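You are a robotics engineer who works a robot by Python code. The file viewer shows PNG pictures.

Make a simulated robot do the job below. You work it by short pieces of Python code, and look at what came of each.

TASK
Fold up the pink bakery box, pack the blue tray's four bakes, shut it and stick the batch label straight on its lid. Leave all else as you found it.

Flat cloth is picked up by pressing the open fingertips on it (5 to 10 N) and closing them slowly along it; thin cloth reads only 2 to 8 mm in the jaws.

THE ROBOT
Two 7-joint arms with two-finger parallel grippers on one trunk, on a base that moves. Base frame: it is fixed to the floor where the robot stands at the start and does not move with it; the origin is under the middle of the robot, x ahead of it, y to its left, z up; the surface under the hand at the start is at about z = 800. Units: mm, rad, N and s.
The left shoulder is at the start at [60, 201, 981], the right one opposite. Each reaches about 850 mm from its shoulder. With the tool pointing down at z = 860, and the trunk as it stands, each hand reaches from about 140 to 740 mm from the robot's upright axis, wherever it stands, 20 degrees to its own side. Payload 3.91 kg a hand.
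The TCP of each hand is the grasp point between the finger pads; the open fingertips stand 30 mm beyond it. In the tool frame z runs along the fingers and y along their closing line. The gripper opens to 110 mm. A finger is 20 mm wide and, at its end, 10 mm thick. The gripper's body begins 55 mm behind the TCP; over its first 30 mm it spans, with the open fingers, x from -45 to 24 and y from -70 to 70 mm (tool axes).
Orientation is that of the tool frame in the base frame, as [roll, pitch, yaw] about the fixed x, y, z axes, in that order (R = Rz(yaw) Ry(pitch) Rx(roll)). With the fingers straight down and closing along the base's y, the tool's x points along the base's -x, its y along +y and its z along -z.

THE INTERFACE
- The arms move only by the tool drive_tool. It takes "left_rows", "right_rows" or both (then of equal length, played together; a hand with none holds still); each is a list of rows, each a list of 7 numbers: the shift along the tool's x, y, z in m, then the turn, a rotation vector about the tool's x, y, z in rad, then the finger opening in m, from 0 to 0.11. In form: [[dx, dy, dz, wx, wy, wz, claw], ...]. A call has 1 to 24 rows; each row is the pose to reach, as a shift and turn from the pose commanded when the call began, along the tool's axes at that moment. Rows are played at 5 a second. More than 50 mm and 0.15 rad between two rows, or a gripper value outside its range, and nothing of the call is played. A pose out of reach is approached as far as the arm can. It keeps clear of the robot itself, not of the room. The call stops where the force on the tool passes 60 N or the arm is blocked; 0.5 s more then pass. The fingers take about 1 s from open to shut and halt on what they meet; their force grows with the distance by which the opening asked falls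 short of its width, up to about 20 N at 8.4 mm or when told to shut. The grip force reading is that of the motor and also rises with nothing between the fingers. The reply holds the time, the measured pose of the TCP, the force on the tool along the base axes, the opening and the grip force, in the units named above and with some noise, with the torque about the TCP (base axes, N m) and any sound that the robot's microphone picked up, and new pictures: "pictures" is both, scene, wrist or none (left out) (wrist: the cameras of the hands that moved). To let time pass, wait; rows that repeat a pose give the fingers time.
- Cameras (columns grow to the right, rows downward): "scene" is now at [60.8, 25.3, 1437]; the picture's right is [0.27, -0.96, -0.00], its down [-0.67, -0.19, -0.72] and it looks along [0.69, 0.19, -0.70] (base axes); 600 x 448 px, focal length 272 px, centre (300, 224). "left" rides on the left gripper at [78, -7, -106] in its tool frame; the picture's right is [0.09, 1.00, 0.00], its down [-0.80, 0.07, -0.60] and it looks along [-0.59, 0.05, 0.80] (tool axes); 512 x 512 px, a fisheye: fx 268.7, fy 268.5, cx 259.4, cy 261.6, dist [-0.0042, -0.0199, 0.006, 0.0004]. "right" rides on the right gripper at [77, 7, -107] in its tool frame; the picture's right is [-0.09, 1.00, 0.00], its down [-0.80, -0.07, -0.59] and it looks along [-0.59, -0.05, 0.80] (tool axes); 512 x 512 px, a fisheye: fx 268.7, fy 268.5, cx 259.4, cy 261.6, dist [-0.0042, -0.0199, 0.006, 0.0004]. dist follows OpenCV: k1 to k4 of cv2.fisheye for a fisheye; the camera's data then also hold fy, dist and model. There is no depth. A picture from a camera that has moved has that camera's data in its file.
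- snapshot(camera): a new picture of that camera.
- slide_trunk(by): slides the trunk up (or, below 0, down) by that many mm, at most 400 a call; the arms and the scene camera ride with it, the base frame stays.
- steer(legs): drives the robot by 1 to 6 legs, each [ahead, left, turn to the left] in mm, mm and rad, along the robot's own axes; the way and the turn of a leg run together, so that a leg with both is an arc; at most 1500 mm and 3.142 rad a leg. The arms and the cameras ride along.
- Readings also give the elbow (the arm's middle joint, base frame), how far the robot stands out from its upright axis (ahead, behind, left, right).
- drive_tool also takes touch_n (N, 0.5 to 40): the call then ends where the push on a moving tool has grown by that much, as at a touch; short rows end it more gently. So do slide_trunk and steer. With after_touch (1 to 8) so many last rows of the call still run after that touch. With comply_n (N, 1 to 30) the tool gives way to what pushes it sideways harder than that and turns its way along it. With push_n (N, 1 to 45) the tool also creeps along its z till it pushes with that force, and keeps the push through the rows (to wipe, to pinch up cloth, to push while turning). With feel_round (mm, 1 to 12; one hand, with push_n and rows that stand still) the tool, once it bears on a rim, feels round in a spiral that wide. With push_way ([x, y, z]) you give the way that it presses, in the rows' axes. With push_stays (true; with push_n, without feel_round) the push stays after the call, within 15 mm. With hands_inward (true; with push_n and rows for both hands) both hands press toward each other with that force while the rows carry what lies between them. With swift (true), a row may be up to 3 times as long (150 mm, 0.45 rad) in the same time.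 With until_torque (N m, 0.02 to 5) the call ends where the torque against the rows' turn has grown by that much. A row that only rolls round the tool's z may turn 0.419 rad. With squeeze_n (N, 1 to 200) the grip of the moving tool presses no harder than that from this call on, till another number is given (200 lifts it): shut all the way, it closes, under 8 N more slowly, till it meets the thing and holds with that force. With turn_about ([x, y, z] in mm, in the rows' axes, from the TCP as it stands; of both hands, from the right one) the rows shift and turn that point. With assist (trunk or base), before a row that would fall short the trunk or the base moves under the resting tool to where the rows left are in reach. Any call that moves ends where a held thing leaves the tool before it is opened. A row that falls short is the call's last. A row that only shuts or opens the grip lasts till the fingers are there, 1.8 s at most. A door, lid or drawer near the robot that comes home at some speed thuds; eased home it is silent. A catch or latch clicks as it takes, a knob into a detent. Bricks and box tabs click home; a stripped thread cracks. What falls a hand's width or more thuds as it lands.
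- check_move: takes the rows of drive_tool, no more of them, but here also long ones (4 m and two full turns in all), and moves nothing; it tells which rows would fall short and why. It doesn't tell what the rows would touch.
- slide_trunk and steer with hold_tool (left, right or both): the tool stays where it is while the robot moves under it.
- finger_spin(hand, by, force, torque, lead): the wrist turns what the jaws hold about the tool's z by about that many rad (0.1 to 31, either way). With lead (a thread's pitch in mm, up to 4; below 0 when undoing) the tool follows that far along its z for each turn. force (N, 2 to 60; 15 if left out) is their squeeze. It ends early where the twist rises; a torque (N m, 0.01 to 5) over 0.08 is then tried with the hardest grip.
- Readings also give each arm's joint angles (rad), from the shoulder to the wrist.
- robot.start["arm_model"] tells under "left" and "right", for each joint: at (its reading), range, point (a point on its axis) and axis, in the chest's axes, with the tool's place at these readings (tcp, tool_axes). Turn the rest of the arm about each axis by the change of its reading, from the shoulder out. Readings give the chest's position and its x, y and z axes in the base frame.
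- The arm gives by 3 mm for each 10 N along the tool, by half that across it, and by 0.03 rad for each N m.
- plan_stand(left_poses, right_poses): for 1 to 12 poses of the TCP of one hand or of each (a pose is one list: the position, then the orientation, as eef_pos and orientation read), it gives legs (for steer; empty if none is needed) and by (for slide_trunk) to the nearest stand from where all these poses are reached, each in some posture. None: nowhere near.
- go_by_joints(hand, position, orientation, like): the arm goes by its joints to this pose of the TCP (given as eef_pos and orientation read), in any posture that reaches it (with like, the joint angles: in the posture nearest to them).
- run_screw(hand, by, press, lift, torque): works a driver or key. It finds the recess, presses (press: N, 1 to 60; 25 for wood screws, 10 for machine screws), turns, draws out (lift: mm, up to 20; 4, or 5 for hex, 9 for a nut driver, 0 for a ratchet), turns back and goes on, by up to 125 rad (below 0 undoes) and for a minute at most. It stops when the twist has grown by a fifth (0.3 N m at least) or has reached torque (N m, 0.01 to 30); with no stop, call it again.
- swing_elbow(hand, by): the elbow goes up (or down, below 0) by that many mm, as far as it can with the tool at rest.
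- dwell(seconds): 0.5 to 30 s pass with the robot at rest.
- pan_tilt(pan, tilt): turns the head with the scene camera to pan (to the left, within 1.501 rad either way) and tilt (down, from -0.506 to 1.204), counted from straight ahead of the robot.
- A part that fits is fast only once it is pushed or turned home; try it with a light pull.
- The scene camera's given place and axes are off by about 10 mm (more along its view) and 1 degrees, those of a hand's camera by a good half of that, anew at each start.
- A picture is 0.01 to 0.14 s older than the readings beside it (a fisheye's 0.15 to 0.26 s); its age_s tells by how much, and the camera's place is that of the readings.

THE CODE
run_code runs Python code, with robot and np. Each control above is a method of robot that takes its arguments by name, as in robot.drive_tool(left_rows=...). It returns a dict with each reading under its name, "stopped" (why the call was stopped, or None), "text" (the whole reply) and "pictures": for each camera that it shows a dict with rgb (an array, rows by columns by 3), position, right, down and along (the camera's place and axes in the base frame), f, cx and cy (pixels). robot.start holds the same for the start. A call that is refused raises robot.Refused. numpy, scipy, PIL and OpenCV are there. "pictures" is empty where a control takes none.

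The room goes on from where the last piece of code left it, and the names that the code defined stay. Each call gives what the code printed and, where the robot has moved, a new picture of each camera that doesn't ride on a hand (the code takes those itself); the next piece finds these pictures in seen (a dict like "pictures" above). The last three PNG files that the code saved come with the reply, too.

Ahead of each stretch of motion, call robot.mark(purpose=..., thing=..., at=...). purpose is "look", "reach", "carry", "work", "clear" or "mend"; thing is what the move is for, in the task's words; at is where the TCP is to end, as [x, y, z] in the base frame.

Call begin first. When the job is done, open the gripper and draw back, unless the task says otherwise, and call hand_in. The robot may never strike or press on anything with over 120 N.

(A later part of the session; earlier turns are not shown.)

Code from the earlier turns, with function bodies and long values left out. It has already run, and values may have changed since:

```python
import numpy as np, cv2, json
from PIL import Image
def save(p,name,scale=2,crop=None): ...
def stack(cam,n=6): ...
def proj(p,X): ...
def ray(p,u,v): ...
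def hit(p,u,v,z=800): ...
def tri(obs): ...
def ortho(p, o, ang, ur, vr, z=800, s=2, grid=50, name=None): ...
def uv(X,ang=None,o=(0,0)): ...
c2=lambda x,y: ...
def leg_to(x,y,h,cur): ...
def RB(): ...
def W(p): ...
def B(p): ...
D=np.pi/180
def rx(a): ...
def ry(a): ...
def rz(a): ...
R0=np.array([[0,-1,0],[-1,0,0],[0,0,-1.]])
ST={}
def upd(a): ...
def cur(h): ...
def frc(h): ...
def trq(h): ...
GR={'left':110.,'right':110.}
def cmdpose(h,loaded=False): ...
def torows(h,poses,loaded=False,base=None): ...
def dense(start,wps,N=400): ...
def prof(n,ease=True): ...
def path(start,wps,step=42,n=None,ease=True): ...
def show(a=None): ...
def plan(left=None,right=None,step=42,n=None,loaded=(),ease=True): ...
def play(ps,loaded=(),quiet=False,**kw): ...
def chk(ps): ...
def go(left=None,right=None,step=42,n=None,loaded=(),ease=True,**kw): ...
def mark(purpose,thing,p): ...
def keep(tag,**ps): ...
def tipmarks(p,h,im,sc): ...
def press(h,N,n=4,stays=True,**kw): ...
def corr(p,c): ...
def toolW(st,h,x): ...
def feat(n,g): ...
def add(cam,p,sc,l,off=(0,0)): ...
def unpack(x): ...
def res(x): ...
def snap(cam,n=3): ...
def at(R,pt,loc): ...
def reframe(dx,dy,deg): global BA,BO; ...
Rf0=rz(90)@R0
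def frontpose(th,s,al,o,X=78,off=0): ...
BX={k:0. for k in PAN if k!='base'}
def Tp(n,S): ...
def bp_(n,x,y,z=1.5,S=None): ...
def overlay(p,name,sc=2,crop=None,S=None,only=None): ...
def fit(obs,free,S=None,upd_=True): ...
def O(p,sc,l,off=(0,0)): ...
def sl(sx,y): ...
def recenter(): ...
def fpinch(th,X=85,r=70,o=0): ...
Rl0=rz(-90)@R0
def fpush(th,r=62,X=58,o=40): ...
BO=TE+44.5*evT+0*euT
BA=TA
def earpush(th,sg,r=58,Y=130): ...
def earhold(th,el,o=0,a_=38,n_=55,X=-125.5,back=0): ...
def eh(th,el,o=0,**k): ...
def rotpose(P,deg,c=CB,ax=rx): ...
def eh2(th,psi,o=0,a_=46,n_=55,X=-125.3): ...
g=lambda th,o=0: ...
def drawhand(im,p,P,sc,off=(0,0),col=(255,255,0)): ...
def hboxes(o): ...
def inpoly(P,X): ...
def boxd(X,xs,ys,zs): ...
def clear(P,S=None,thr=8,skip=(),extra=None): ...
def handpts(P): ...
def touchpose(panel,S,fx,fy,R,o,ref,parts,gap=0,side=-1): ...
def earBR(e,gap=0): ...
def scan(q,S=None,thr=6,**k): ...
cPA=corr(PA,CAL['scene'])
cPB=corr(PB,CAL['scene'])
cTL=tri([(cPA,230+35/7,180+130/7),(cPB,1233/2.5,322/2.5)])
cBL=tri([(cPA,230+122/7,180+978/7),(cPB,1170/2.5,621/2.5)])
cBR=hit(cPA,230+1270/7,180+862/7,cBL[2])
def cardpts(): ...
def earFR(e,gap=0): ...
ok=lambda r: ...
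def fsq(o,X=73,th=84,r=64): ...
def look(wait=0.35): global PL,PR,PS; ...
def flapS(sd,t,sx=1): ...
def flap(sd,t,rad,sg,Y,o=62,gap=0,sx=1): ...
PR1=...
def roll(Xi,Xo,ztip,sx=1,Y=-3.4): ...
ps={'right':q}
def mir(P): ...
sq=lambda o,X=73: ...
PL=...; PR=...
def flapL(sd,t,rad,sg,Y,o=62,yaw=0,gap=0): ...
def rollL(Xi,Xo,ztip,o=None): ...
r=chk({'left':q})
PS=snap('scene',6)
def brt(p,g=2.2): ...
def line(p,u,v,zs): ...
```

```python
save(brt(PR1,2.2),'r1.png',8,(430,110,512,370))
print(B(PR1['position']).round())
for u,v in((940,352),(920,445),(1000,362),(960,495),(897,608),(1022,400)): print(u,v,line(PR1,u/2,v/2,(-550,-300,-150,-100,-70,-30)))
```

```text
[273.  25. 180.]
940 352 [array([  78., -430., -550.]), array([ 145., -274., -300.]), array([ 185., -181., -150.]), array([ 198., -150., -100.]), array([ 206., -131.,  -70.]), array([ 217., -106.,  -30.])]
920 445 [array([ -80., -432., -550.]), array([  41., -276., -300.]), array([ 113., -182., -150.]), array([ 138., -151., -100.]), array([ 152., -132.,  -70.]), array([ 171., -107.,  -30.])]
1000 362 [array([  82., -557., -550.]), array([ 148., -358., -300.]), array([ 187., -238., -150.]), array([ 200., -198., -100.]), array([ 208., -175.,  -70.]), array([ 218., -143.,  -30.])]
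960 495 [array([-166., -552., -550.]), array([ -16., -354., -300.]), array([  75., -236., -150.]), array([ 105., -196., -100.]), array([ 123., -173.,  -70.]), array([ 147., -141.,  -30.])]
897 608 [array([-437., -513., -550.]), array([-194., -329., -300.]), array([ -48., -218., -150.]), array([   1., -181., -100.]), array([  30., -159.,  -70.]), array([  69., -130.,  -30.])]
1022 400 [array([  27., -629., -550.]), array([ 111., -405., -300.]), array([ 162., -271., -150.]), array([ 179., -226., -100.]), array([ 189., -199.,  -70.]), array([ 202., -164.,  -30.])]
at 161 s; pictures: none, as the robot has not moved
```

```python
hd=ST['robot x, y, heading'][2]; axis=B(np.r_[ST['robot x, y, heading'][:2],800]); hB=(hd-BA)/D; print('heading in B',hB,axis)
def lidS(beta,w=0,th=0,b=82,S=None): return dict(S or BX,back=b,lid=180-beta-b,wingL=w,wingR=w,tuck=th)
def onpanel(n,S,p,z,x,o):
    Rp,t=Tp(n,S); z=np.array(z,float); x=np.array(x,float); Rl=np.c_[x,np.cross(z,x),z]
    return (Rp@np.array([*p,0.])[:3]+t if len(p)==2 else Rp@np.array(p,float)+t,Rp@Rl,o)
def wing(sx,S,o=0,back=0,u=57,v=130,tl=8):
    c,s_=np.cos(tl*D),np.sin(tl*D); z=np.array([-sx*s_,-c,0]); x=np.array([sx*c,-s_,0])
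    return onpanel('wingR' if sx>0 else 'wingL',S,np.array([sx*(115.5+u),163+v,0])-z*back,z,x,o)
def tuckp(S,o=0,back=0,r=44,ov=17):
    return onpanel('tuck',S,(-111+ov-30-back,323+r,0),(1,0,0),(0,-1,0),o)
S0=dict(BX,x=0,y=0,yaw=0)
def virt(P,dist=470,dz=-165,off=0):
    Q=rz(hB); return (axis+Q@(P[0]+[off,dist,0])+[0,0,dz],Q@P[1],P[2])
seq=[(98,0),(96,30),(94,60),(90,95),(70,95),(55,95),(42,95)]
for dist in (450,480,510):
  print('--',dist)
  L=[virt(wing(-1,lidS(98,0,S=S0),40,60),dist)]+[virt(wing(-1,lidS(b_,w_,S=S0)),dist) for b_,w_ in seq]+[virt(wing(-1,lidS(42,95,S=S0),30,50),dist)]
  R_=[virt(wing(1,lidS(98,0,S=S0),40,60),dist)]+[virt(wing(1,lidS(b_,w_,S=S0)),dist) for b_,w_ in seq]+[virt(wing(1,lidS(42,95,S=S0),30,50),dist)]
  chk({'left':L,'right':R_})
  L2=L[::2]+[virt(tuckp(lidS(42,95,0,S=S0),30,50),dist)]+[virt(tuckp(lidS(b_,90,t_,S=S0)),dist) for b_,t_ in((42,0),(42,30),(40,60),(34,92),(20,92))]
  chk({'left':L2})
for b_,w_ in seq:
    S=lidS(b_,w_,S=S0); P=wing(1,S); print(b_,w_,P[0].round(),clear(P,S,12,skip=('wingR',)))
for b_,t_ in((42,0),(42,30),(40,60),(34,92),(26,92),(20,92)):
    S=lidS(b_,90,t_,S=S0); P=tuckp(S,3); print(b_,t_,P[0].round(),bp_('tuck',0,398,0,S=S).round(),clear(P,S,12,skip=('tuck',)))
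```

```text
heading in B -0.4540599291538458 [ -11.7452597  -333.38842197    0.        ]
-- 450
9 rows; every row is in reach
11 rows; every row is in reach
-- 480
9 rows; every row is in reach
11 rows; every row is in reach
-- 510
9 rows; every row is in reach
11 rows; every row is in reach
98 0 [172. 112. 210.] []
96 30 [165.  79. 213.] []
94 60 [144.  54. 214.] []
90 95 [111.  37. 211.] []
70 95 [111.  -4. 184.] []
55 95 [111. -27. 155.] []
42 95 [111. -41. 126.] []
42 0 [-124.  -58.  218.] [  0. -81. 238.] []
42 30 [-124.  -68.  197.] [  0. -99. 204.] []
40 60 [-124.  -70.  169.] [  0. -99. 158.] []
34 92 [-124.  -62.  133.] [  0. -79. 107.] ['wingL:fing-:-1']
26 92 [-124.  -68.  111.] [  0. -81.  83.] ['wingL:fing-:-1', 'sideL:fing-:11', 'ridgeL:fing-:11', 'innerL:fing-:11']
20 92 [-124.  -70.   94.] [  0. -80.  65.] ['front:fing+:6', 'wingL:fing-:-1', 'earFL:fing-:-2', 'sideL:fing-:-3', 'ridgeL:fing-:-3', 'innerL:fing-:-3']
at 161 s; pictures: scene
```

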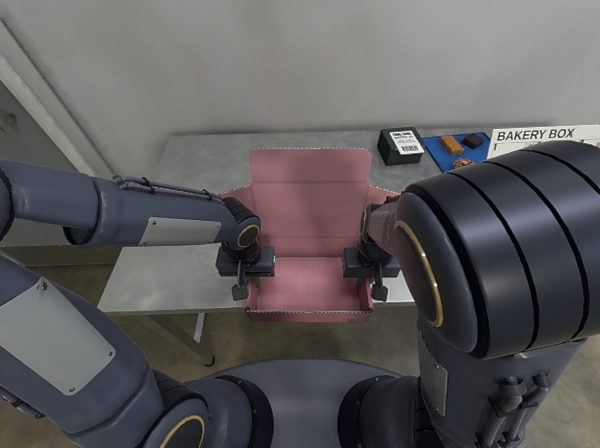

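```python
def px(u,v): return 365+u/8,110+v/8
for nm,(u,v) in dict(FLb=(168,442),FRb=(432,420),BLb=(98,292)).items(): print(nm,B(hit(PS,*px(u,v),800)).round(1))
for z in (60,66,72):
    print(z,[B(hit(PS,*px(u,v),800+z)).round() for u,v in ((212,315),(130,155),(395,135),(478,295))],'label',[B(hit(PS,*px(u,v),800+z+2)).round() for u,v in ((198,178),(375,166),(473,338),(287,358))])
SA=np.array([326.,-159,0]); SH=33
def v2(P): 
    Q=rz(hB-SH); return (axis+Q@(np.asarray(P[0],float)-SA)+[0,0,-165],Q@P[1],P[2])
Rb=rz(SH)
box=lambda x,y,z:np.array([70,235,0.])+Rb@[x,y,z]
seqs=[(box(127,0,140),rz(33)@R0,30),((340,330,150),rz(30)@R0,80),((515,410,35),rz(30)@R0,90),((512,525,35),rz(8)@R0,70),((595,548,140),rz(40)@R0,80),((595,548,35),rz(40)@R0,80),((620,420,35),rz(30)@R0,90),((340,330,150),rz(30)@R0,80),(box(-80,35,35),rz(33)@R0,60),(box(80,-35,35),rz(33)@R0,60)]
chk({'right':[v2(P) for P in seqs]})
Rlab=rz(6)@rx(75)@Rf0
print(Rlab.round(2))
chk({'right':[v2(P) for P in [seqs[0],((325,330,110),Rlab,30),((318,385,70),Rlab,30),((325,330,130),Rlab,0),(box(0,-70,120),rz(27)@Rlab,0)]]})
```

```text
FLb [270.5 443.    0. ]
FRb [385.  455.2   0. ]
BLb [258.4 544.7   0. ]
60 [array([275., 450.,  60.]), array([262., 560.,  60.]), array([380., 572.,  60.]), array([385., 461.,  60.])] label [array([287., 540.,  62.]), array([364., 547.,  62.]), array([374., 431.,  62.]), array([298., 420.,  62.])]
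66 [array([272., 442.,  66.]), array([259., 551.,  66.]), array([376., 563.,  66.]), array([381., 453.,  66.])] label [array([284., 531.,  68.]), array([360., 538.,  68.]), array([370., 424.,  68.]), array([295., 413.,  68.])]
72 [array([269., 434.,  72.]), array([256., 542.,  72.]), array([371., 554.,  72.]), array([376., 445.,  72.])] label [array([281., 522.,  74.]), array([356., 529.,  74.]), array([366., 416.,  74.]), array([291., 405.,  74.])]
10 rows; every row is in reach
[[ 0.99  0.03 -0.1 ]
 [ 0.1  -0.26  0.96]
 [-0.   -0.97 -0.26]]
5 rows; right hand would fall short: row 5 (row 5: the arm would meet the robot's body; short by 223.0 mm and 0.436 rad; the last pose is in reach with the trunk moved by -50.0 mm; with assist the robot looks for a place from which the rows are in reach)
at 161 s; pictures: scene
```

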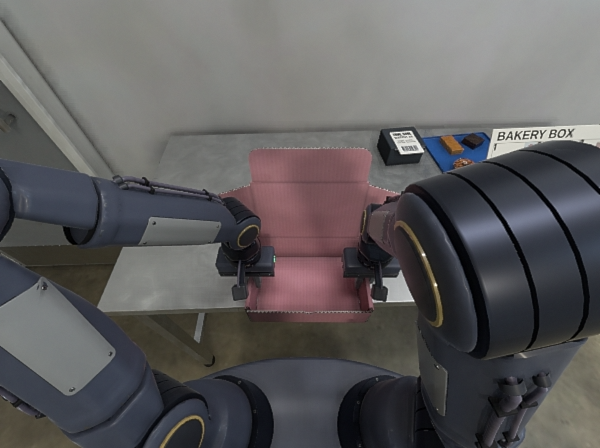

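```python
for dist in (515,530,545):
  print('--',dist)
  L=[virt(wing(-1,lidS(98,0,S=S0),40,50),dist)]+[virt(wing(-1,lidS(b_,w_,S=S0)),dist) for b_,w_ in seq]
  R_=[virt(wing(1,lidS(98,0,S=S0),40,50),dist)]+[virt(wing(1,lidS(b_,w_,S=S0)),dist) for b_,w_ in seq]
  chk({'left':L,'right':R_})
  bc=SA+Rb@[0,dist,0]; box=lambda x,y,z:bc+Rb@[x,y,z]
  print(bc.round())
  for tilt in (75,85):
    Rlab=rz(6)@rx(tilt)@Rf0
    chk({'right':[v2(P) for P in [(box(-80,35,35),rz(33)@R0,60),(box(127,0,140),rz(33)@R0,30),((335,330,110),Rlab,30),((333,402,66),Rlab,30),((335,330,130),Rlab,0),(box(0,-70,130),rz(27)@Rlab,0),(box(0,-70,100),rz(27)@Rlab,0),(box(0,-105,100),rz(27)@Rlab,0)]]})
```

```text
-- 515
8 rows; every row is in reach
[ 46. 273.   0.]
8 rows; right hand would fall short: row 8 (row 8: the arm would meet the robot's body; short by 15.0 mm and 0.0 rad; the last pose is in reach with the trunk moved by -100.0 mm; with assist the robot looks for a place from which the rows are in reach)
8 rows; right hand would fall short: row 3, 5, 6, 7, 8 (row 3: the arm would meet the robot's body; short by 3.0 mm and 0.035 rad; the last pose is in reach with the trunk moved by 50.0 mm; with assist the robot looks for a place from which the rows are in reach)
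-- 530
8 rows; every row is in reach
[ 37. 285.   0.]
8 rows; every row is in reach
8 rows; right hand would fall short: row 3, 5, 6, 7, 8 (row 3: the arm would meet the robot's body; short by 3.0 mm and 0.035 rad; the last pose is in reach with the trunk moved by 50.0 mm; with assist the robot looks for a place from which the rows are in reach)
-- 545
8 rows; every row is in reach
[ 29. 298.   0.]
8 rows; every row is in reach
8 rows; right hand would fall short: row 3, 5 (row 3: the arm would meet the robot's body; short by 4.0 mm and 0.035 rad; another posture of the arm reaches the last pose; with assist the robot looks for a place from which the rows are in reach)
at 161 s; pictures: scene
```

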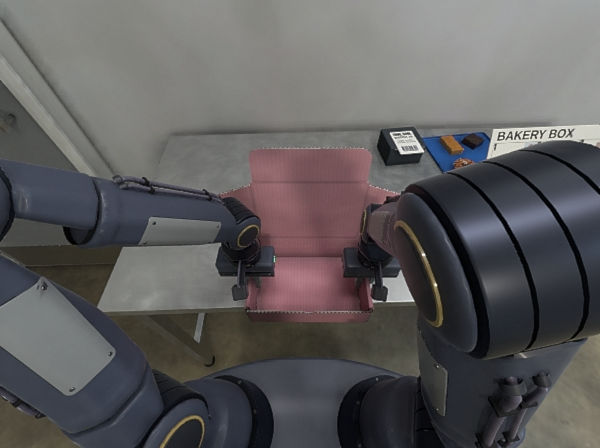

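```python
s_=robot.snapshot('scene'); print([k for k in s_ if k!='pictures'][:6])
if 'left_ft_force' in s_: upd(s_)
print(frc('left'),frc('right'))
fw=rz(hB)@np.array([0,1.,0])
GR['left']=GR['right']=0
wl=[(cur('left')[0]+d,cur('left')[1],0) for d in (fw*8+[0,0,10],fw*80+[0,0,22],fw*204+[0,0,24])]
wr=[(cur('right')[0]+d,cur('right')[1],0) for d in (fw*8+[0,0,10],fw*80+[0,0,22],fw*204+[0,0,24])]
ps={'left':path(cur('left')[:2]+(0,),wl,n=8),'right':path(cur('right')[:2]+(0,),wr,n=8)}
r=chk(ps)
if ok(r):
    mark('carry','pink bakery box',wr[-1][0])
    a=play(ps,loaded=('left','right'),squeeze_n=200)
    if not a['stopped']:
        mark('carry','pink bakery box',wr[-1][0]+[0,0,163])
        a=upd(robot.slide_trunk(by=float(ST['trunk travel left (down, up)'][1])-2)); show(a); print(ST['chest position'],ST['stands out'],ST['trunk travel left (down, up)'])
    look(); save(PS,'s.png',2); save(PR,'r.png',1.5)
```

```text
Traceback (most recent call last):
  File "code92", line 2, in <module>
    s_=robot.snapshot('scene'); print([k for k in s_ if k!='pictures'][:6])
TypeError: Robot.__getattr__.<locals>.call() takes 0 positional arguments but 1 was given
at 161 s; pictures: none, as the robot has not moved
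```

```python
s_=robot.snapshot(camera='scene'); print([k for k in s_ if k!='pictures'][:6])
if 'left_ft_force' in s_: upd(s_)
print(frc('left'),frc('right'))
fw=rz(hB)@np.array([0,1.,0])
GR['left']=GR['right']=0
wl=[(cur('left')[0]+d,cur('left')[1],0) for d in (fw*8+[0,0,10],fw*80+[0,0,22],fw*204+[0,0,24])]
wr=[(cur('right')[0]+d,cur('right')[1],0) for d in (fw*8+[0,0,10],fw*80+[0,0,22],fw*204+[0,0,24])]
ps={'left':path(cur('left')[:2]+(0,),wl,n=8),'right':path(cur('right')[:2]+(0,),wr,n=8)}
r=chk(ps)
if ok(r):
    mark('carry','pink bakery box',wr[-1][0])
    a=play(ps,loaded=('left','right'),squeeze_n=200)
    if not a['stopped'] and abs(frc('left')[2])<8 and abs(frc('right')[2])<8:
        mark('carry','pink bakery box',wr[-1][0]+[0,0,163])
        a=upd(robot.slide_trunk(by=float(ST['trunk travel left (down, up)'][1])-2)); show(a); print(ST['chest position'],ST['stands out'],ST['trunk travel left (down, up)'])
    look(); save(PS,'s.png',2); save(PR,'r.png',1.5)
```

```text
['stopped', 'text', 'taken']
[ 3.22021754 -1.46635568 20.7       ] [-3.88959627  1.5103115  14.5       ]
8 rows; every row is in reach
t 162.7 stopped: None ["left joints allow a turn about the tool's z of: [3.84, -3.316]", "right joints allow a turn about the tool's z of: [3.491, -3.491]"]
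left p [-123.8  201.8   82.7] z [ 0.002 -0.004 -1.   ] y [-1.     0.016 -0.002] o 9.0 g 19.8 F [ 3.4 -1.6  0.4] T [-0.02 -0.13 -0.08] elb [-249.  -46.  433.]
right p [126.6 201.1  73.4] z [ 0.001 -0.003 -1.   ] y [-1.     0.01  -0.001] o 9.2 g 20.3 F [-3.2 -0.1 -1.2] T [-0.06 -0.09 -0.08] elb [ 75. -72. 427.]
t 165.2 stopped: None []
left p [-124.8  201.5  244.6] z [-0.006 -0.002 -1.   ] y [-1.     0.008  0.006] o 9.0 g 19.8 F [ 3.1 -0.3 -0.3] T [-0.01  0.04  0.07] elb [-247.  -53.  594.]
right p [126.1 200.8 238. ] z [-0.007 -0.001 -1.   ] y [-1.     0.008  0.007] o 9.2 g 19.7 F [-4.5  0.1  0.4] T [-0.02  0.04 -0.03] elb [ 77. -70. 588.]
[183.9, 508.7, 1143.5] [585.0, 287.0, 306.0, 299.0] [-588.0, 2.0]
at 165 s; pictures: scene, s.png, r.png
```

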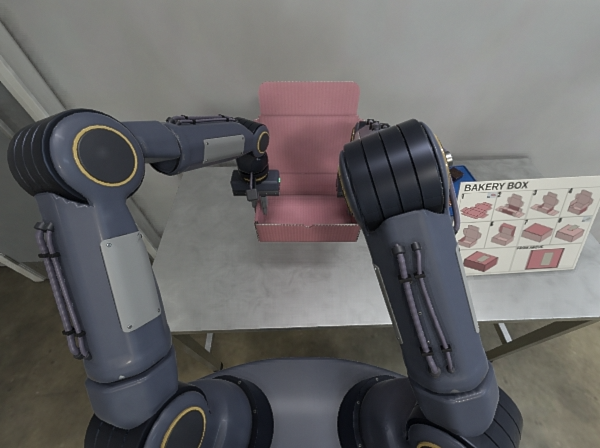

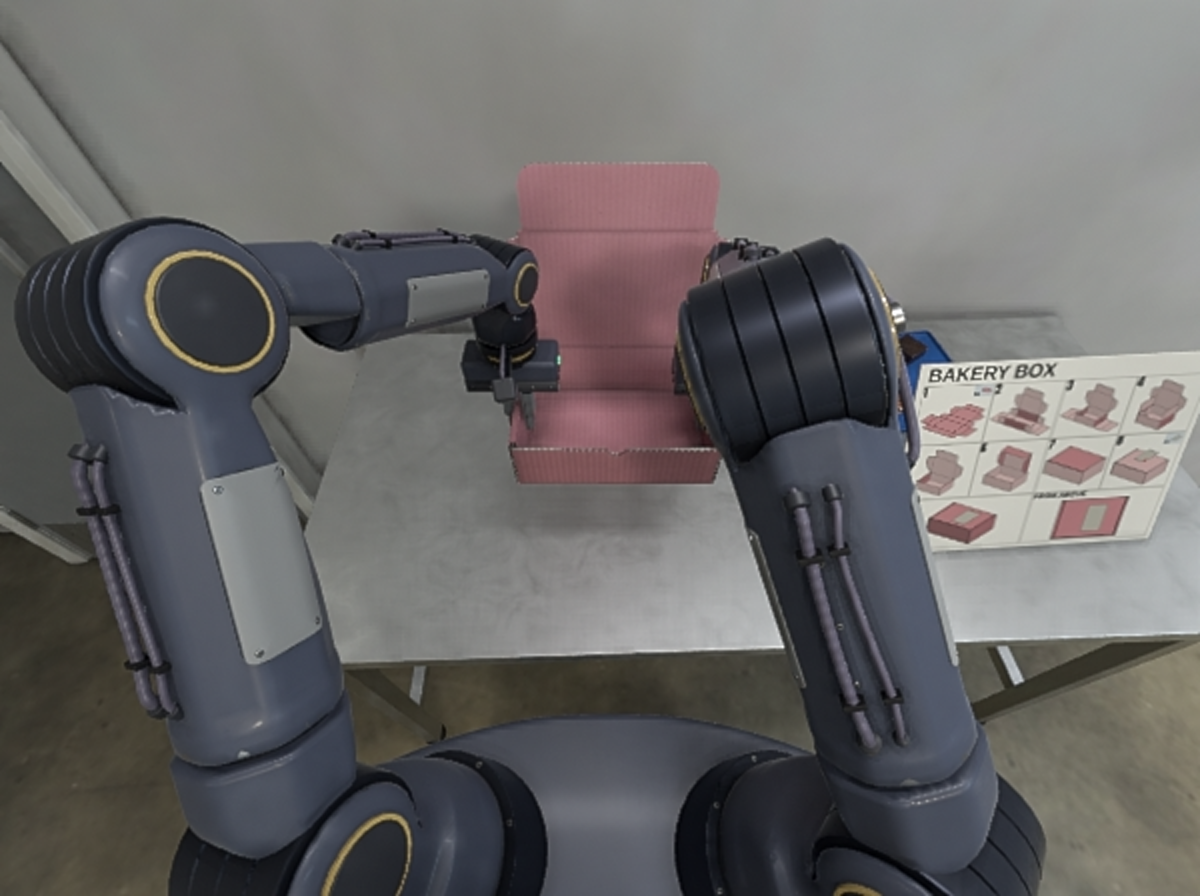

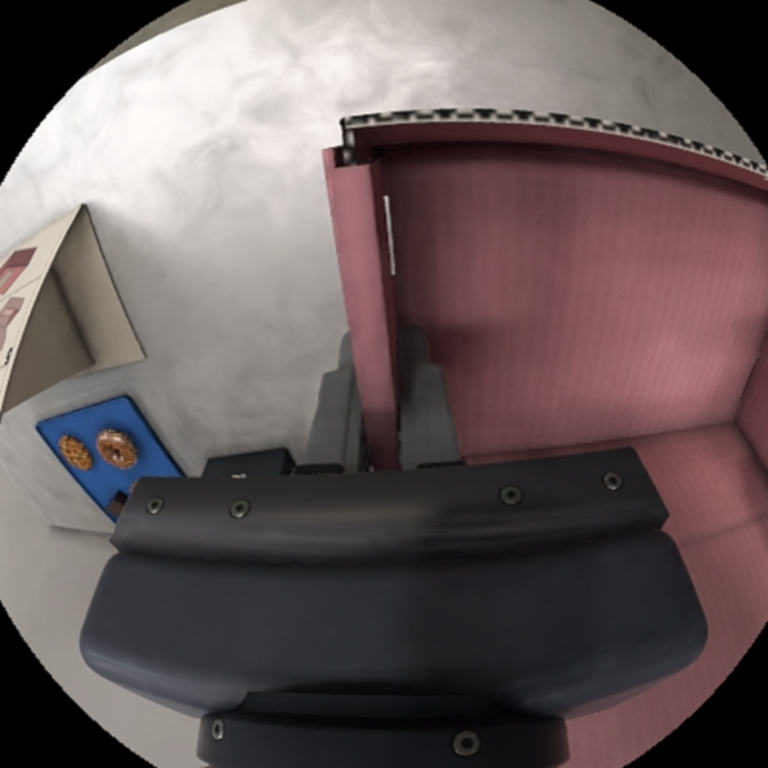

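```python
PRa=PR; PSa=PS
print('cookie',B(hit(PR,75/1.5,452/1.5,812)).round(),'doughnut',B(hit(PR,117/1.5,448/1.5,822)).round())
SA=np.array([335.,-185,0]); tw=W(SA); th=BA+33*D
leg=leg_to(tw[0],tw[1],th,ST['robot x, y, heading']); print(leg)
mark('carry','pink bakery box',SA+Rb@[136,534,238])
a=upd(robot.steer(legs=[leg])); show(a); print(a['text'][-500:])
print(B(np.r_[ST['robot x, y, heading'][:2],800]),(ST['robot x, y, heading'][2]-BA)/D)
look(); save(PS,'s.png',2); save(PR,'r.png',1.5)
```

```text
cookie [628. 427.  12.] doughnut [513. 411.  22.]
[45.930457943021175, -379.80651080488354, 0.5838834939232356]
t 167.7 stopped: None []
left p [-61.4 195.6 245.2] z [-0.003 -0.003 -1.   ] y [-0.832 -0.554  0.005] o 9.0 g 19.9 F [ 2.6  1.6 -1.6] T [-0.03  0.03  0.03] elb [-24. -81. 595.]
right p [144.7 337.4 237.1] z [-0.004 -0.005 -1.   ] y [-0.832 -0.555  0.007] o 9.2 g 20.1 F [-2.7 -2.1  0.4] T [-0.06  0.07 -0.03] elb [258.  81. 590.]
ht_ft_force: [-0.9, 3.3, 0.4]
right_torque: [0.09, 0.03, -0.03]
right_opening: 9.2
right_grasp_force: 20.1
right_joint angles: [-0.764, 0.963, -0.984, 1.454, 0.469, 1.084, -0.185]
right_elbow: [457.6, 99.8, 1389.7]
trunk travel left (down, up): [-587.0, 3.0]
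robot x, y, heading: [187.5, 139.4, 0.195]
stands out: [585.0, 287.0, 306.0, 298.0]
chest position: [189.3, 135.7, 1142.0]
chest axes: [[0.9811, 0.1935, -0.0024], [-0.1935, 0.9811, -0.0009], [0.0022, 0.0013, 1.0]]
head pan, tilt: [0.0, 0.92]
[ 326.64926824 -183.59939215    0.        ] 33.98070355820863
at 168 s; pictures: scene, s.png, r.png
```

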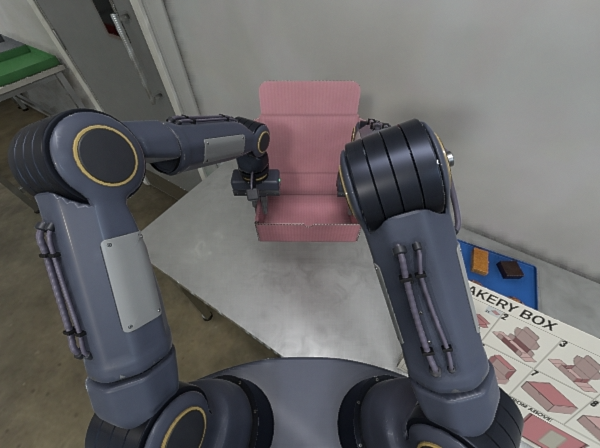

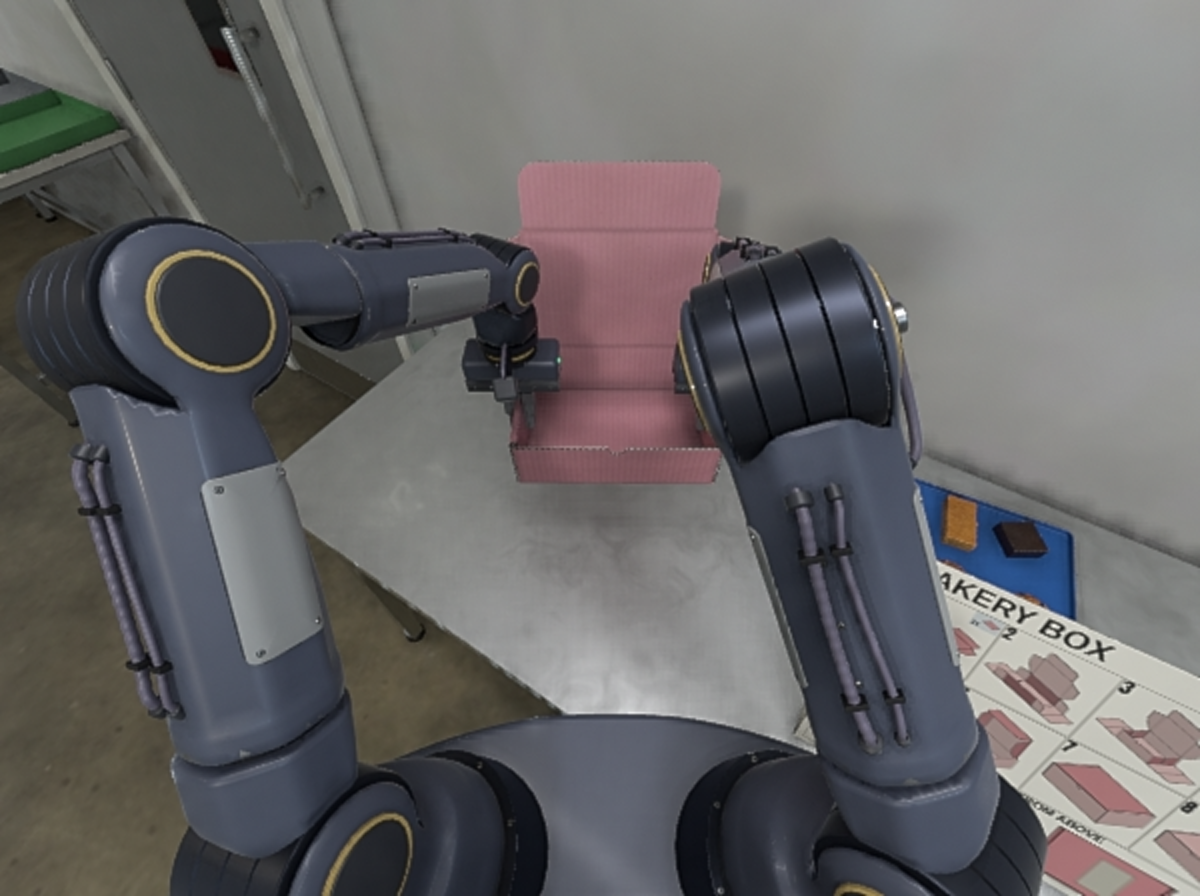

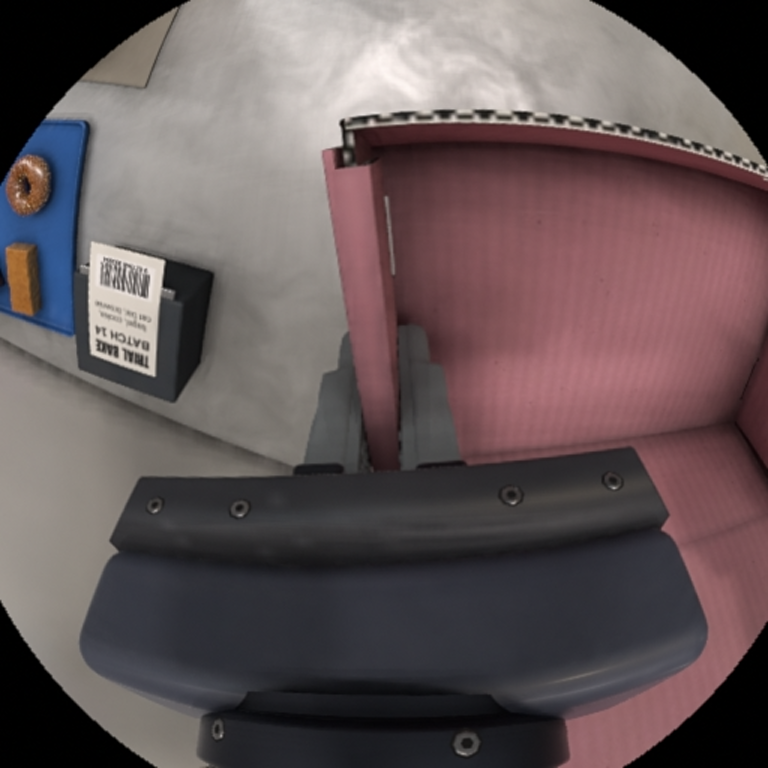

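```python
PRb=PR; PSb=PS
TO,TA0=np.array(BO).copy(),BA
pl,Rl,_=cur('left'); pr,Rr_,_=cur('right'); c=(pl+pr)/2; yaw=np.degrees(np.arctan2(*(pr-pl)[[1,0]]))+0.0
print(c,yaw,np.degrees(np.arctan2(-Rl[1,1],-Rl[0,1])),np.degrees(np.arctan2(-Rr_[1,1],-Rr_[0,1])))
def Wt(p):
    p=np.asarray(p,float); ev=np.array([np.cos(TA0),np.sin(TA0),0]); eu=np.array([np.sin(TA0),-np.cos(TA0),0]); return np.r_[TO,800]+p[...,:1]*eu+p[...,1:2]*ev+p[...,2:3]*np.array([0,0,1.])
def Tt(P):
    P=np.asarray(P,float)-np.r_[TO,800]; ev=np.array([np.cos(TA0),np.sin(TA0),0]); eu=np.array([np.sin(TA0),-np.cos(TA0),0]); return np.stack([P@eu,P@ev,P[...,2]],-1)
print(Wt([100,200,30])-W([100,200,30]))
print('dispenser corner check',Tt(hit(PR,213/1.5,273/1.5,800)),Tt(hit(PR,197/1.5,362/1.5,800)))
reframe(c[0]-4*np.sin(34*D),c[1]+4*np.cos(34*D),33.8); BX.update(x=0,y=0,yaw=0,sideL=90,ridgeL=90,innerL=90,earFL=90,earBL=90,front=85.5,back=82,wingR=-2)
pl,Rl,_=cur('left'); pr,Rr_,_=cur('right'); print(pl,pr)
dz=[8,28,60,98,132,158,173,180,183,184.5,184.5]
ps={'left':[(pl-[0,0,d*(pl[2]-62.2)/184],Rl,0) for d in dz],'right':[(pr-[0,0,d*(pr[2]-52.6)/184],Rr_,0) for d in dz]}
r=chk(ps)
if ok(r):
    mark('carry','pink bakery box',ps['right'][-1][0])
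    a=play(ps)
    look(); overlay(PS,'s.png',5,(190,80,410,280)); overlay(PR,'r.png',2); overlay(PL,'l.png',2)
```

```text
[ 41.63109757 266.50933348 241.15      ] 34.5267904744483 33.67062228906486 33.72742573715727
[0. 0. 0.]
dispenser corner check [273.98210126 443.31581876   0.        ] [263.87235529 549.61913644   0.        ]
[-125.03261349   -5.58626237  245.2       ] [125.06053871  -2.41368889 237.1       ]
11 rows; every row is in reach
t 170.1 stopped: None ["left joints allow a turn about the tool's z of: [3.84, -3.316]", "right joints allow a turn about the tool's z of: [3.491, -3.84]"]
left p [-124.3   -4.5   61.9] z [-0.003  0.005 -1.   ] y [-1.     0.     0.003] o 9.0 g 19.8 F [-1.2  0.5  1.5] T [-0.17 -0.01  0.03] elb [-224. -184.  507.]
right p [124.7  -3.2  55. ] z [-0.005  0.003 -1.   ] y [-1.     0.002  0.005] o 9.2 g 19.5 F [ 0.9 -1.2  7.8] T [-0.23 -0.01 -0.05] elb [  68. -204.  499.]
at 170 s; pictures: scene, s.png, r.png, l.png
```

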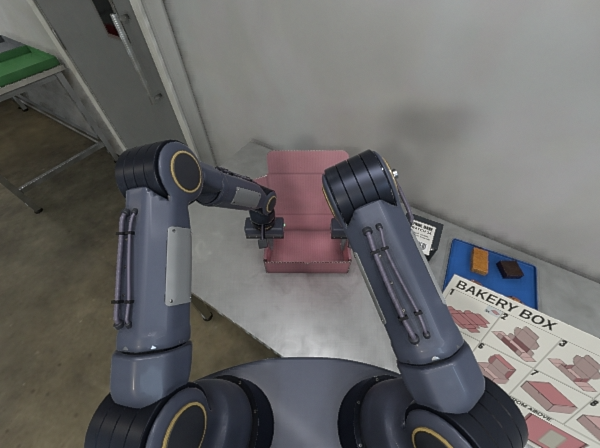

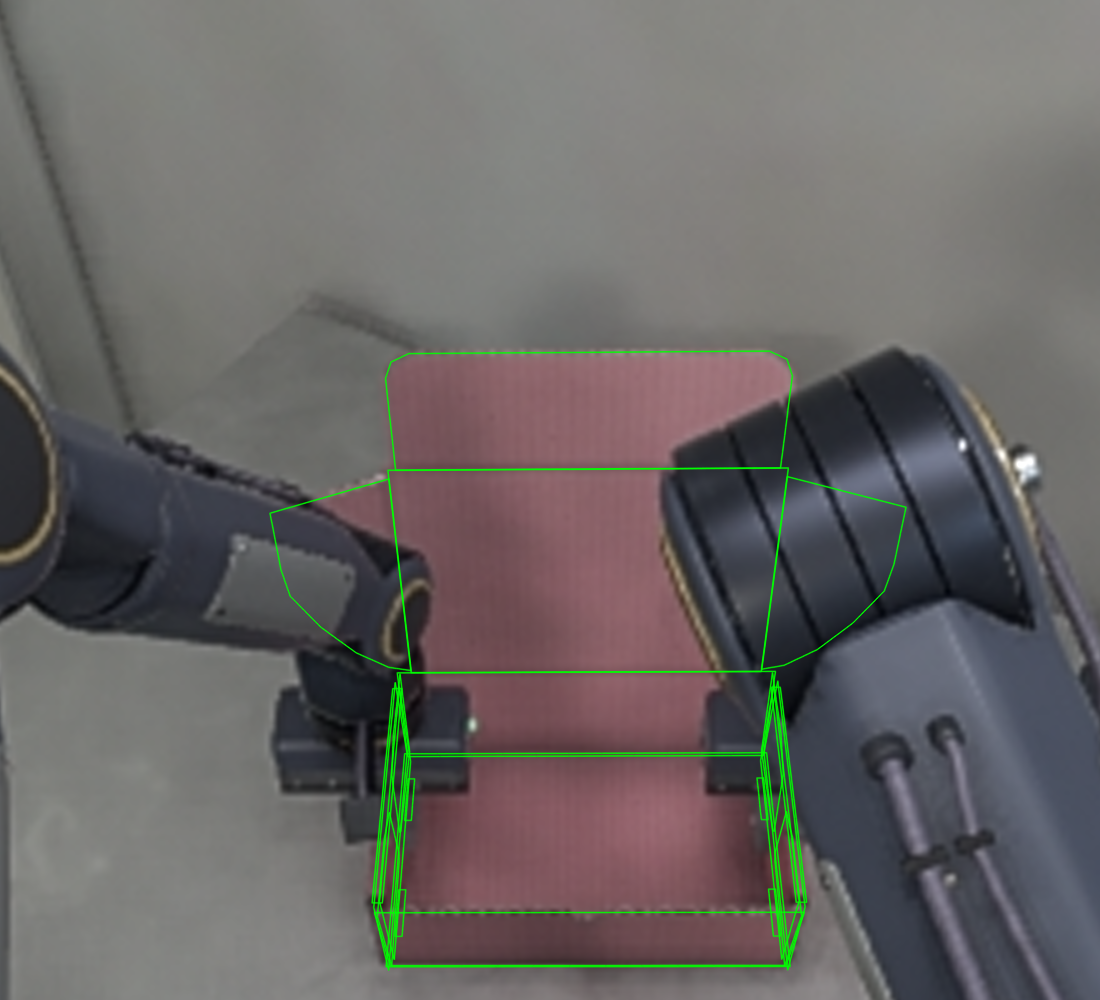

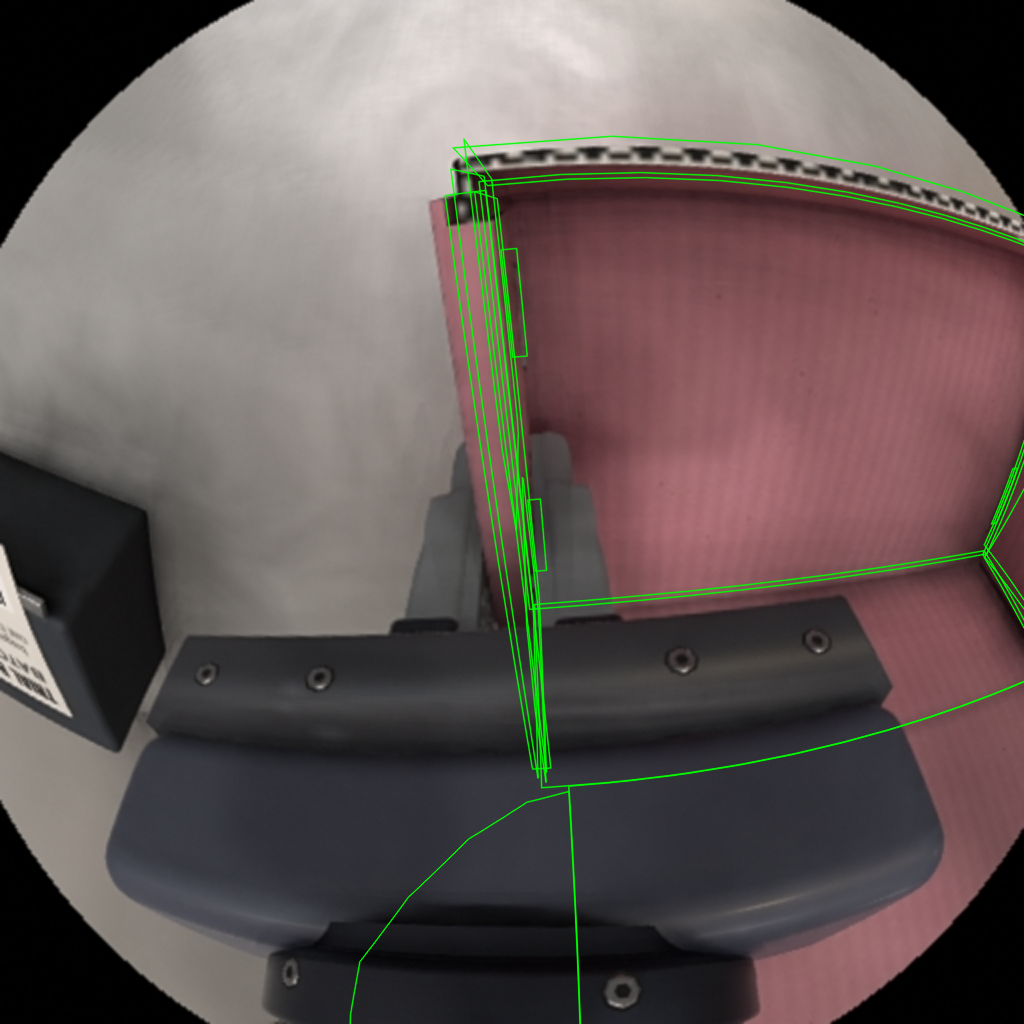

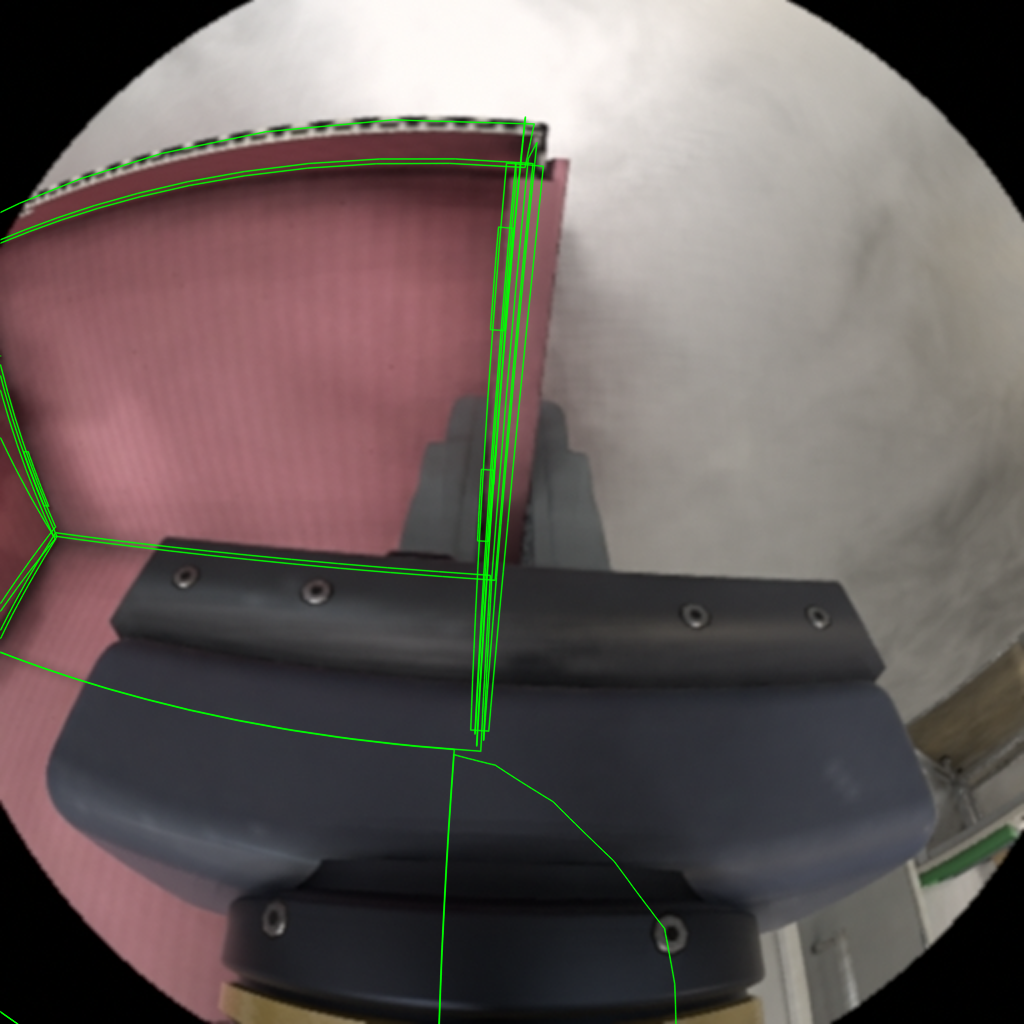

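```python
ims=[ortho(p,TO,TA0,(410,700),(320,610),z=z,s=2.2,grid=50) for p,z in ((PRa,815),(PRb,815),(PS,815),(cPB,815))]
h=min(i.shape[0] for i in ims); w_=min(i.shape[1] for i in ims); ims=[i[:h,:w_] for i in ims]
Image.fromarray(np.vstack([np.hstack(ims[:2]),np.hstack(ims[2:])])).save('o.png')
save(PRb,'lab.png',8,(35,145,155,275))
for p in (PRa,PRb,PS,cPB): print(Tt(p['position']).round())
```

```text
[117. 125. 344.]
[183. 268. 343.]
[ 294. -130.  780.]
[ -13. -270.  618.]
at 170 s; pictures: o.png, lab.png
```

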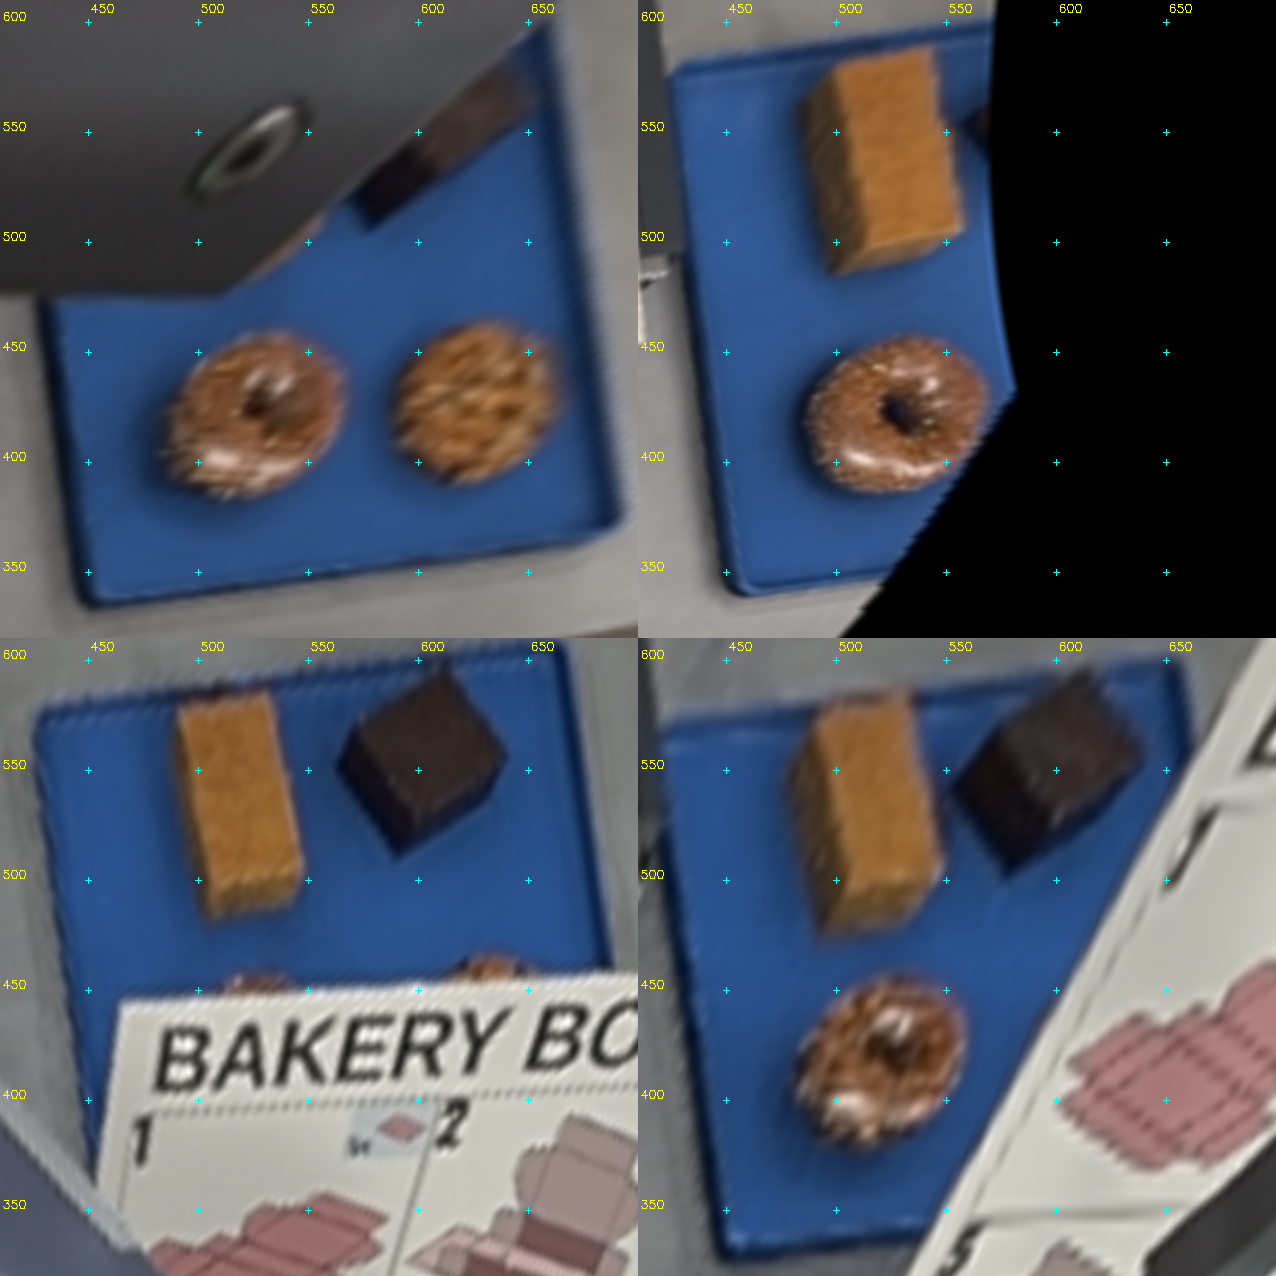

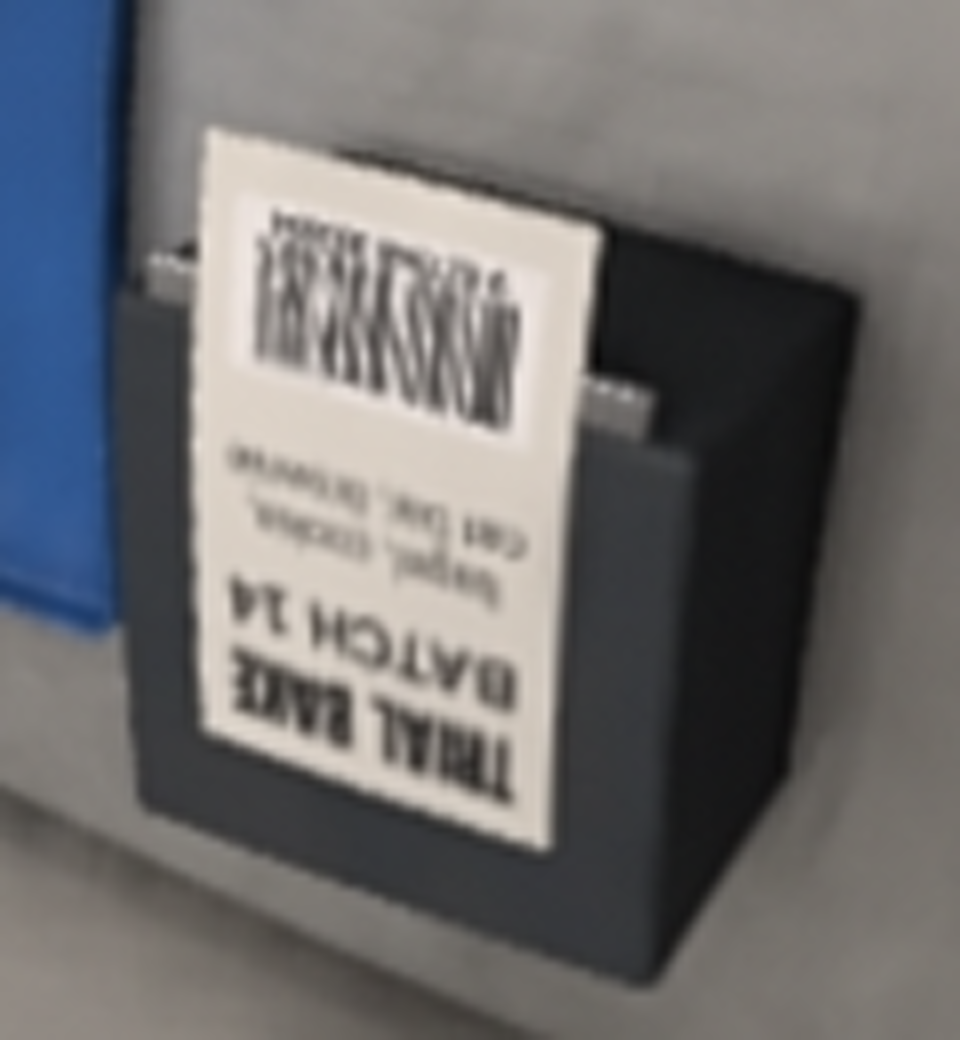

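```python
def Bt(x,y,z): return B(Wt((x,y,z)))
YT=(TA0-BA)/D   # yaw of the old frame in the box frame
def segd(P,a,b):
    d=b-a; t=np.clip((P-a)@d/(d@d),0,1); return np.linalg.norm(P-(a+t[:,None]*d),axis=1).min()
def shoulder(h):
    A=np.array(ST['chest axes']); c=np.array(ST['chest position']); h_=ST['robot x, y, heading'][2]
    return B(c+np.array([np.cos(h_),np.sin(h_),0])*59+np.array([-np.sin(h_),np.cos(h_),0])*(201.5 if h=='left' else -201.5))
def armcard(h='right'):
    p,R,_=cur(h); wr=p-R[:,2]*205; e=B(ST[h+'_elbow']); s=shoulder(h); C=cardpts()
    print('card clearance: forearm axis',segd(C,wr,e).round(),'upper arm axis',segd(C,e,s).round(),'hand',min(boxd((C-p)@R,*b[1:]).min() for b in hboxes(cur(h)[2])).round())
def elbows(P,h='right',sw=(-40,-20,0,20,40)):
    wr=P[0]-P[1][:,2]*205; s=shoulder(h); d=wr-s; L=np.linalg.norm(d); d/=L; a_=(338**2-312**2+L*L)/(2*L); hh=np.sqrt(max(338**2-a_*a_,0))
    up=np.array([0,0,1.])-d*d[2]; up/=np.linalg.norm(up); sd=np.cross(d,up)
    return wr,s,[s+d*a_+hh*(up*np.cos(t*D)+sd*np.sin(t*D)) for t in sw]
def armpred(q,h='right'):
    C=cardpts(); m=1e9
    for P in q:
        wr,s,es=elbows(P,h); m=min(m,*[min(segd(C,wr,e),segd(C,e,s)) for e in es])
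    return round(m)
def disp():
    o=np.array([272,443,0.]); return B(Wt(np.array([o+rz(6)@[x,y,z] for x in np.linspace(0,115,9) for y in np.linspace(-8,106,9) for z in (0,30,66)])))
EX={'card':cardpts(),'disp':disp()}
pl,Rl,_=cur('left'); pr,Rr_,_=cur('right')
hov=Bt(525,420,112)
ql=[(pl,Rl,32)]*2+path((pl,Rl,32),[(pl+[0,0,66],R0,32),(np.array([-190,-8,180.]),rz(-40)@R0,36),(np.array([-262,0,228.]),Rl0,40)],n=15)
qr=[(pr,Rr_,32)]*2+path((pr,Rr_,32),[(pr+[0,0,68],R0,32),(np.array([200,-14,138.]),R0,50),(np.array([310,-45,138.]),R0,75),(hov,R0,88)],n=15)
ql+=[ql[-1]]; qr+=[qr[-1]]
scan(qr[5:],extra=EX,thr=15); scan(ql[5:],thr=15); print(hov.round(),armpred(qr))
r=chk({'left':ql,'right':qr})
if ok(r):
    mark('reach','bagel on the blue tray',hov)
    a=play({'left':ql,'right':qr},loaded=('left','right')); armcard()
    look(); save(PR,'r.png',2); overlay(PS,'s.png',5,(190,80,410,280)); ortho(PR,TO,TA0,(410,700),(320,610),z=815,s=3.5,grid=50,name='o.png')
```

```text
[ 487. -145.  112.] 143
18 rows; every row is in reach
t 175.0 stopped: None ["left joints allow a turn about the tool's z of: [1.92, -5.236]", "right joints allow a turn about the tool's z of: [4.538, -2.967]"]
left p [-262.3    0.2  228.7] z [-0.003 -0.016 -1.   ] y [-0.001  1.    -0.016] o 40.0 g 0.1 F [-0.2  0.7  0.4] T [ 0.03 -0.04  0.01] elb [-352. -270.  564.]
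right p [ 489.4 -146.1  111.4] z [-0.003 -0.017 -1.   ] y [-1.    -0.001  0.003] o 87.8 g 0.1 F [ 0.6 -0.6  0. ] T [ 0.01 -0.   -0.02] elb [ 306. -242.  552.]
card clearance: forearm axis 157.0 upper arm axis 246.0 hand 53.0
at 175 s; pictures: scene, r.png, s.png, o.png
```

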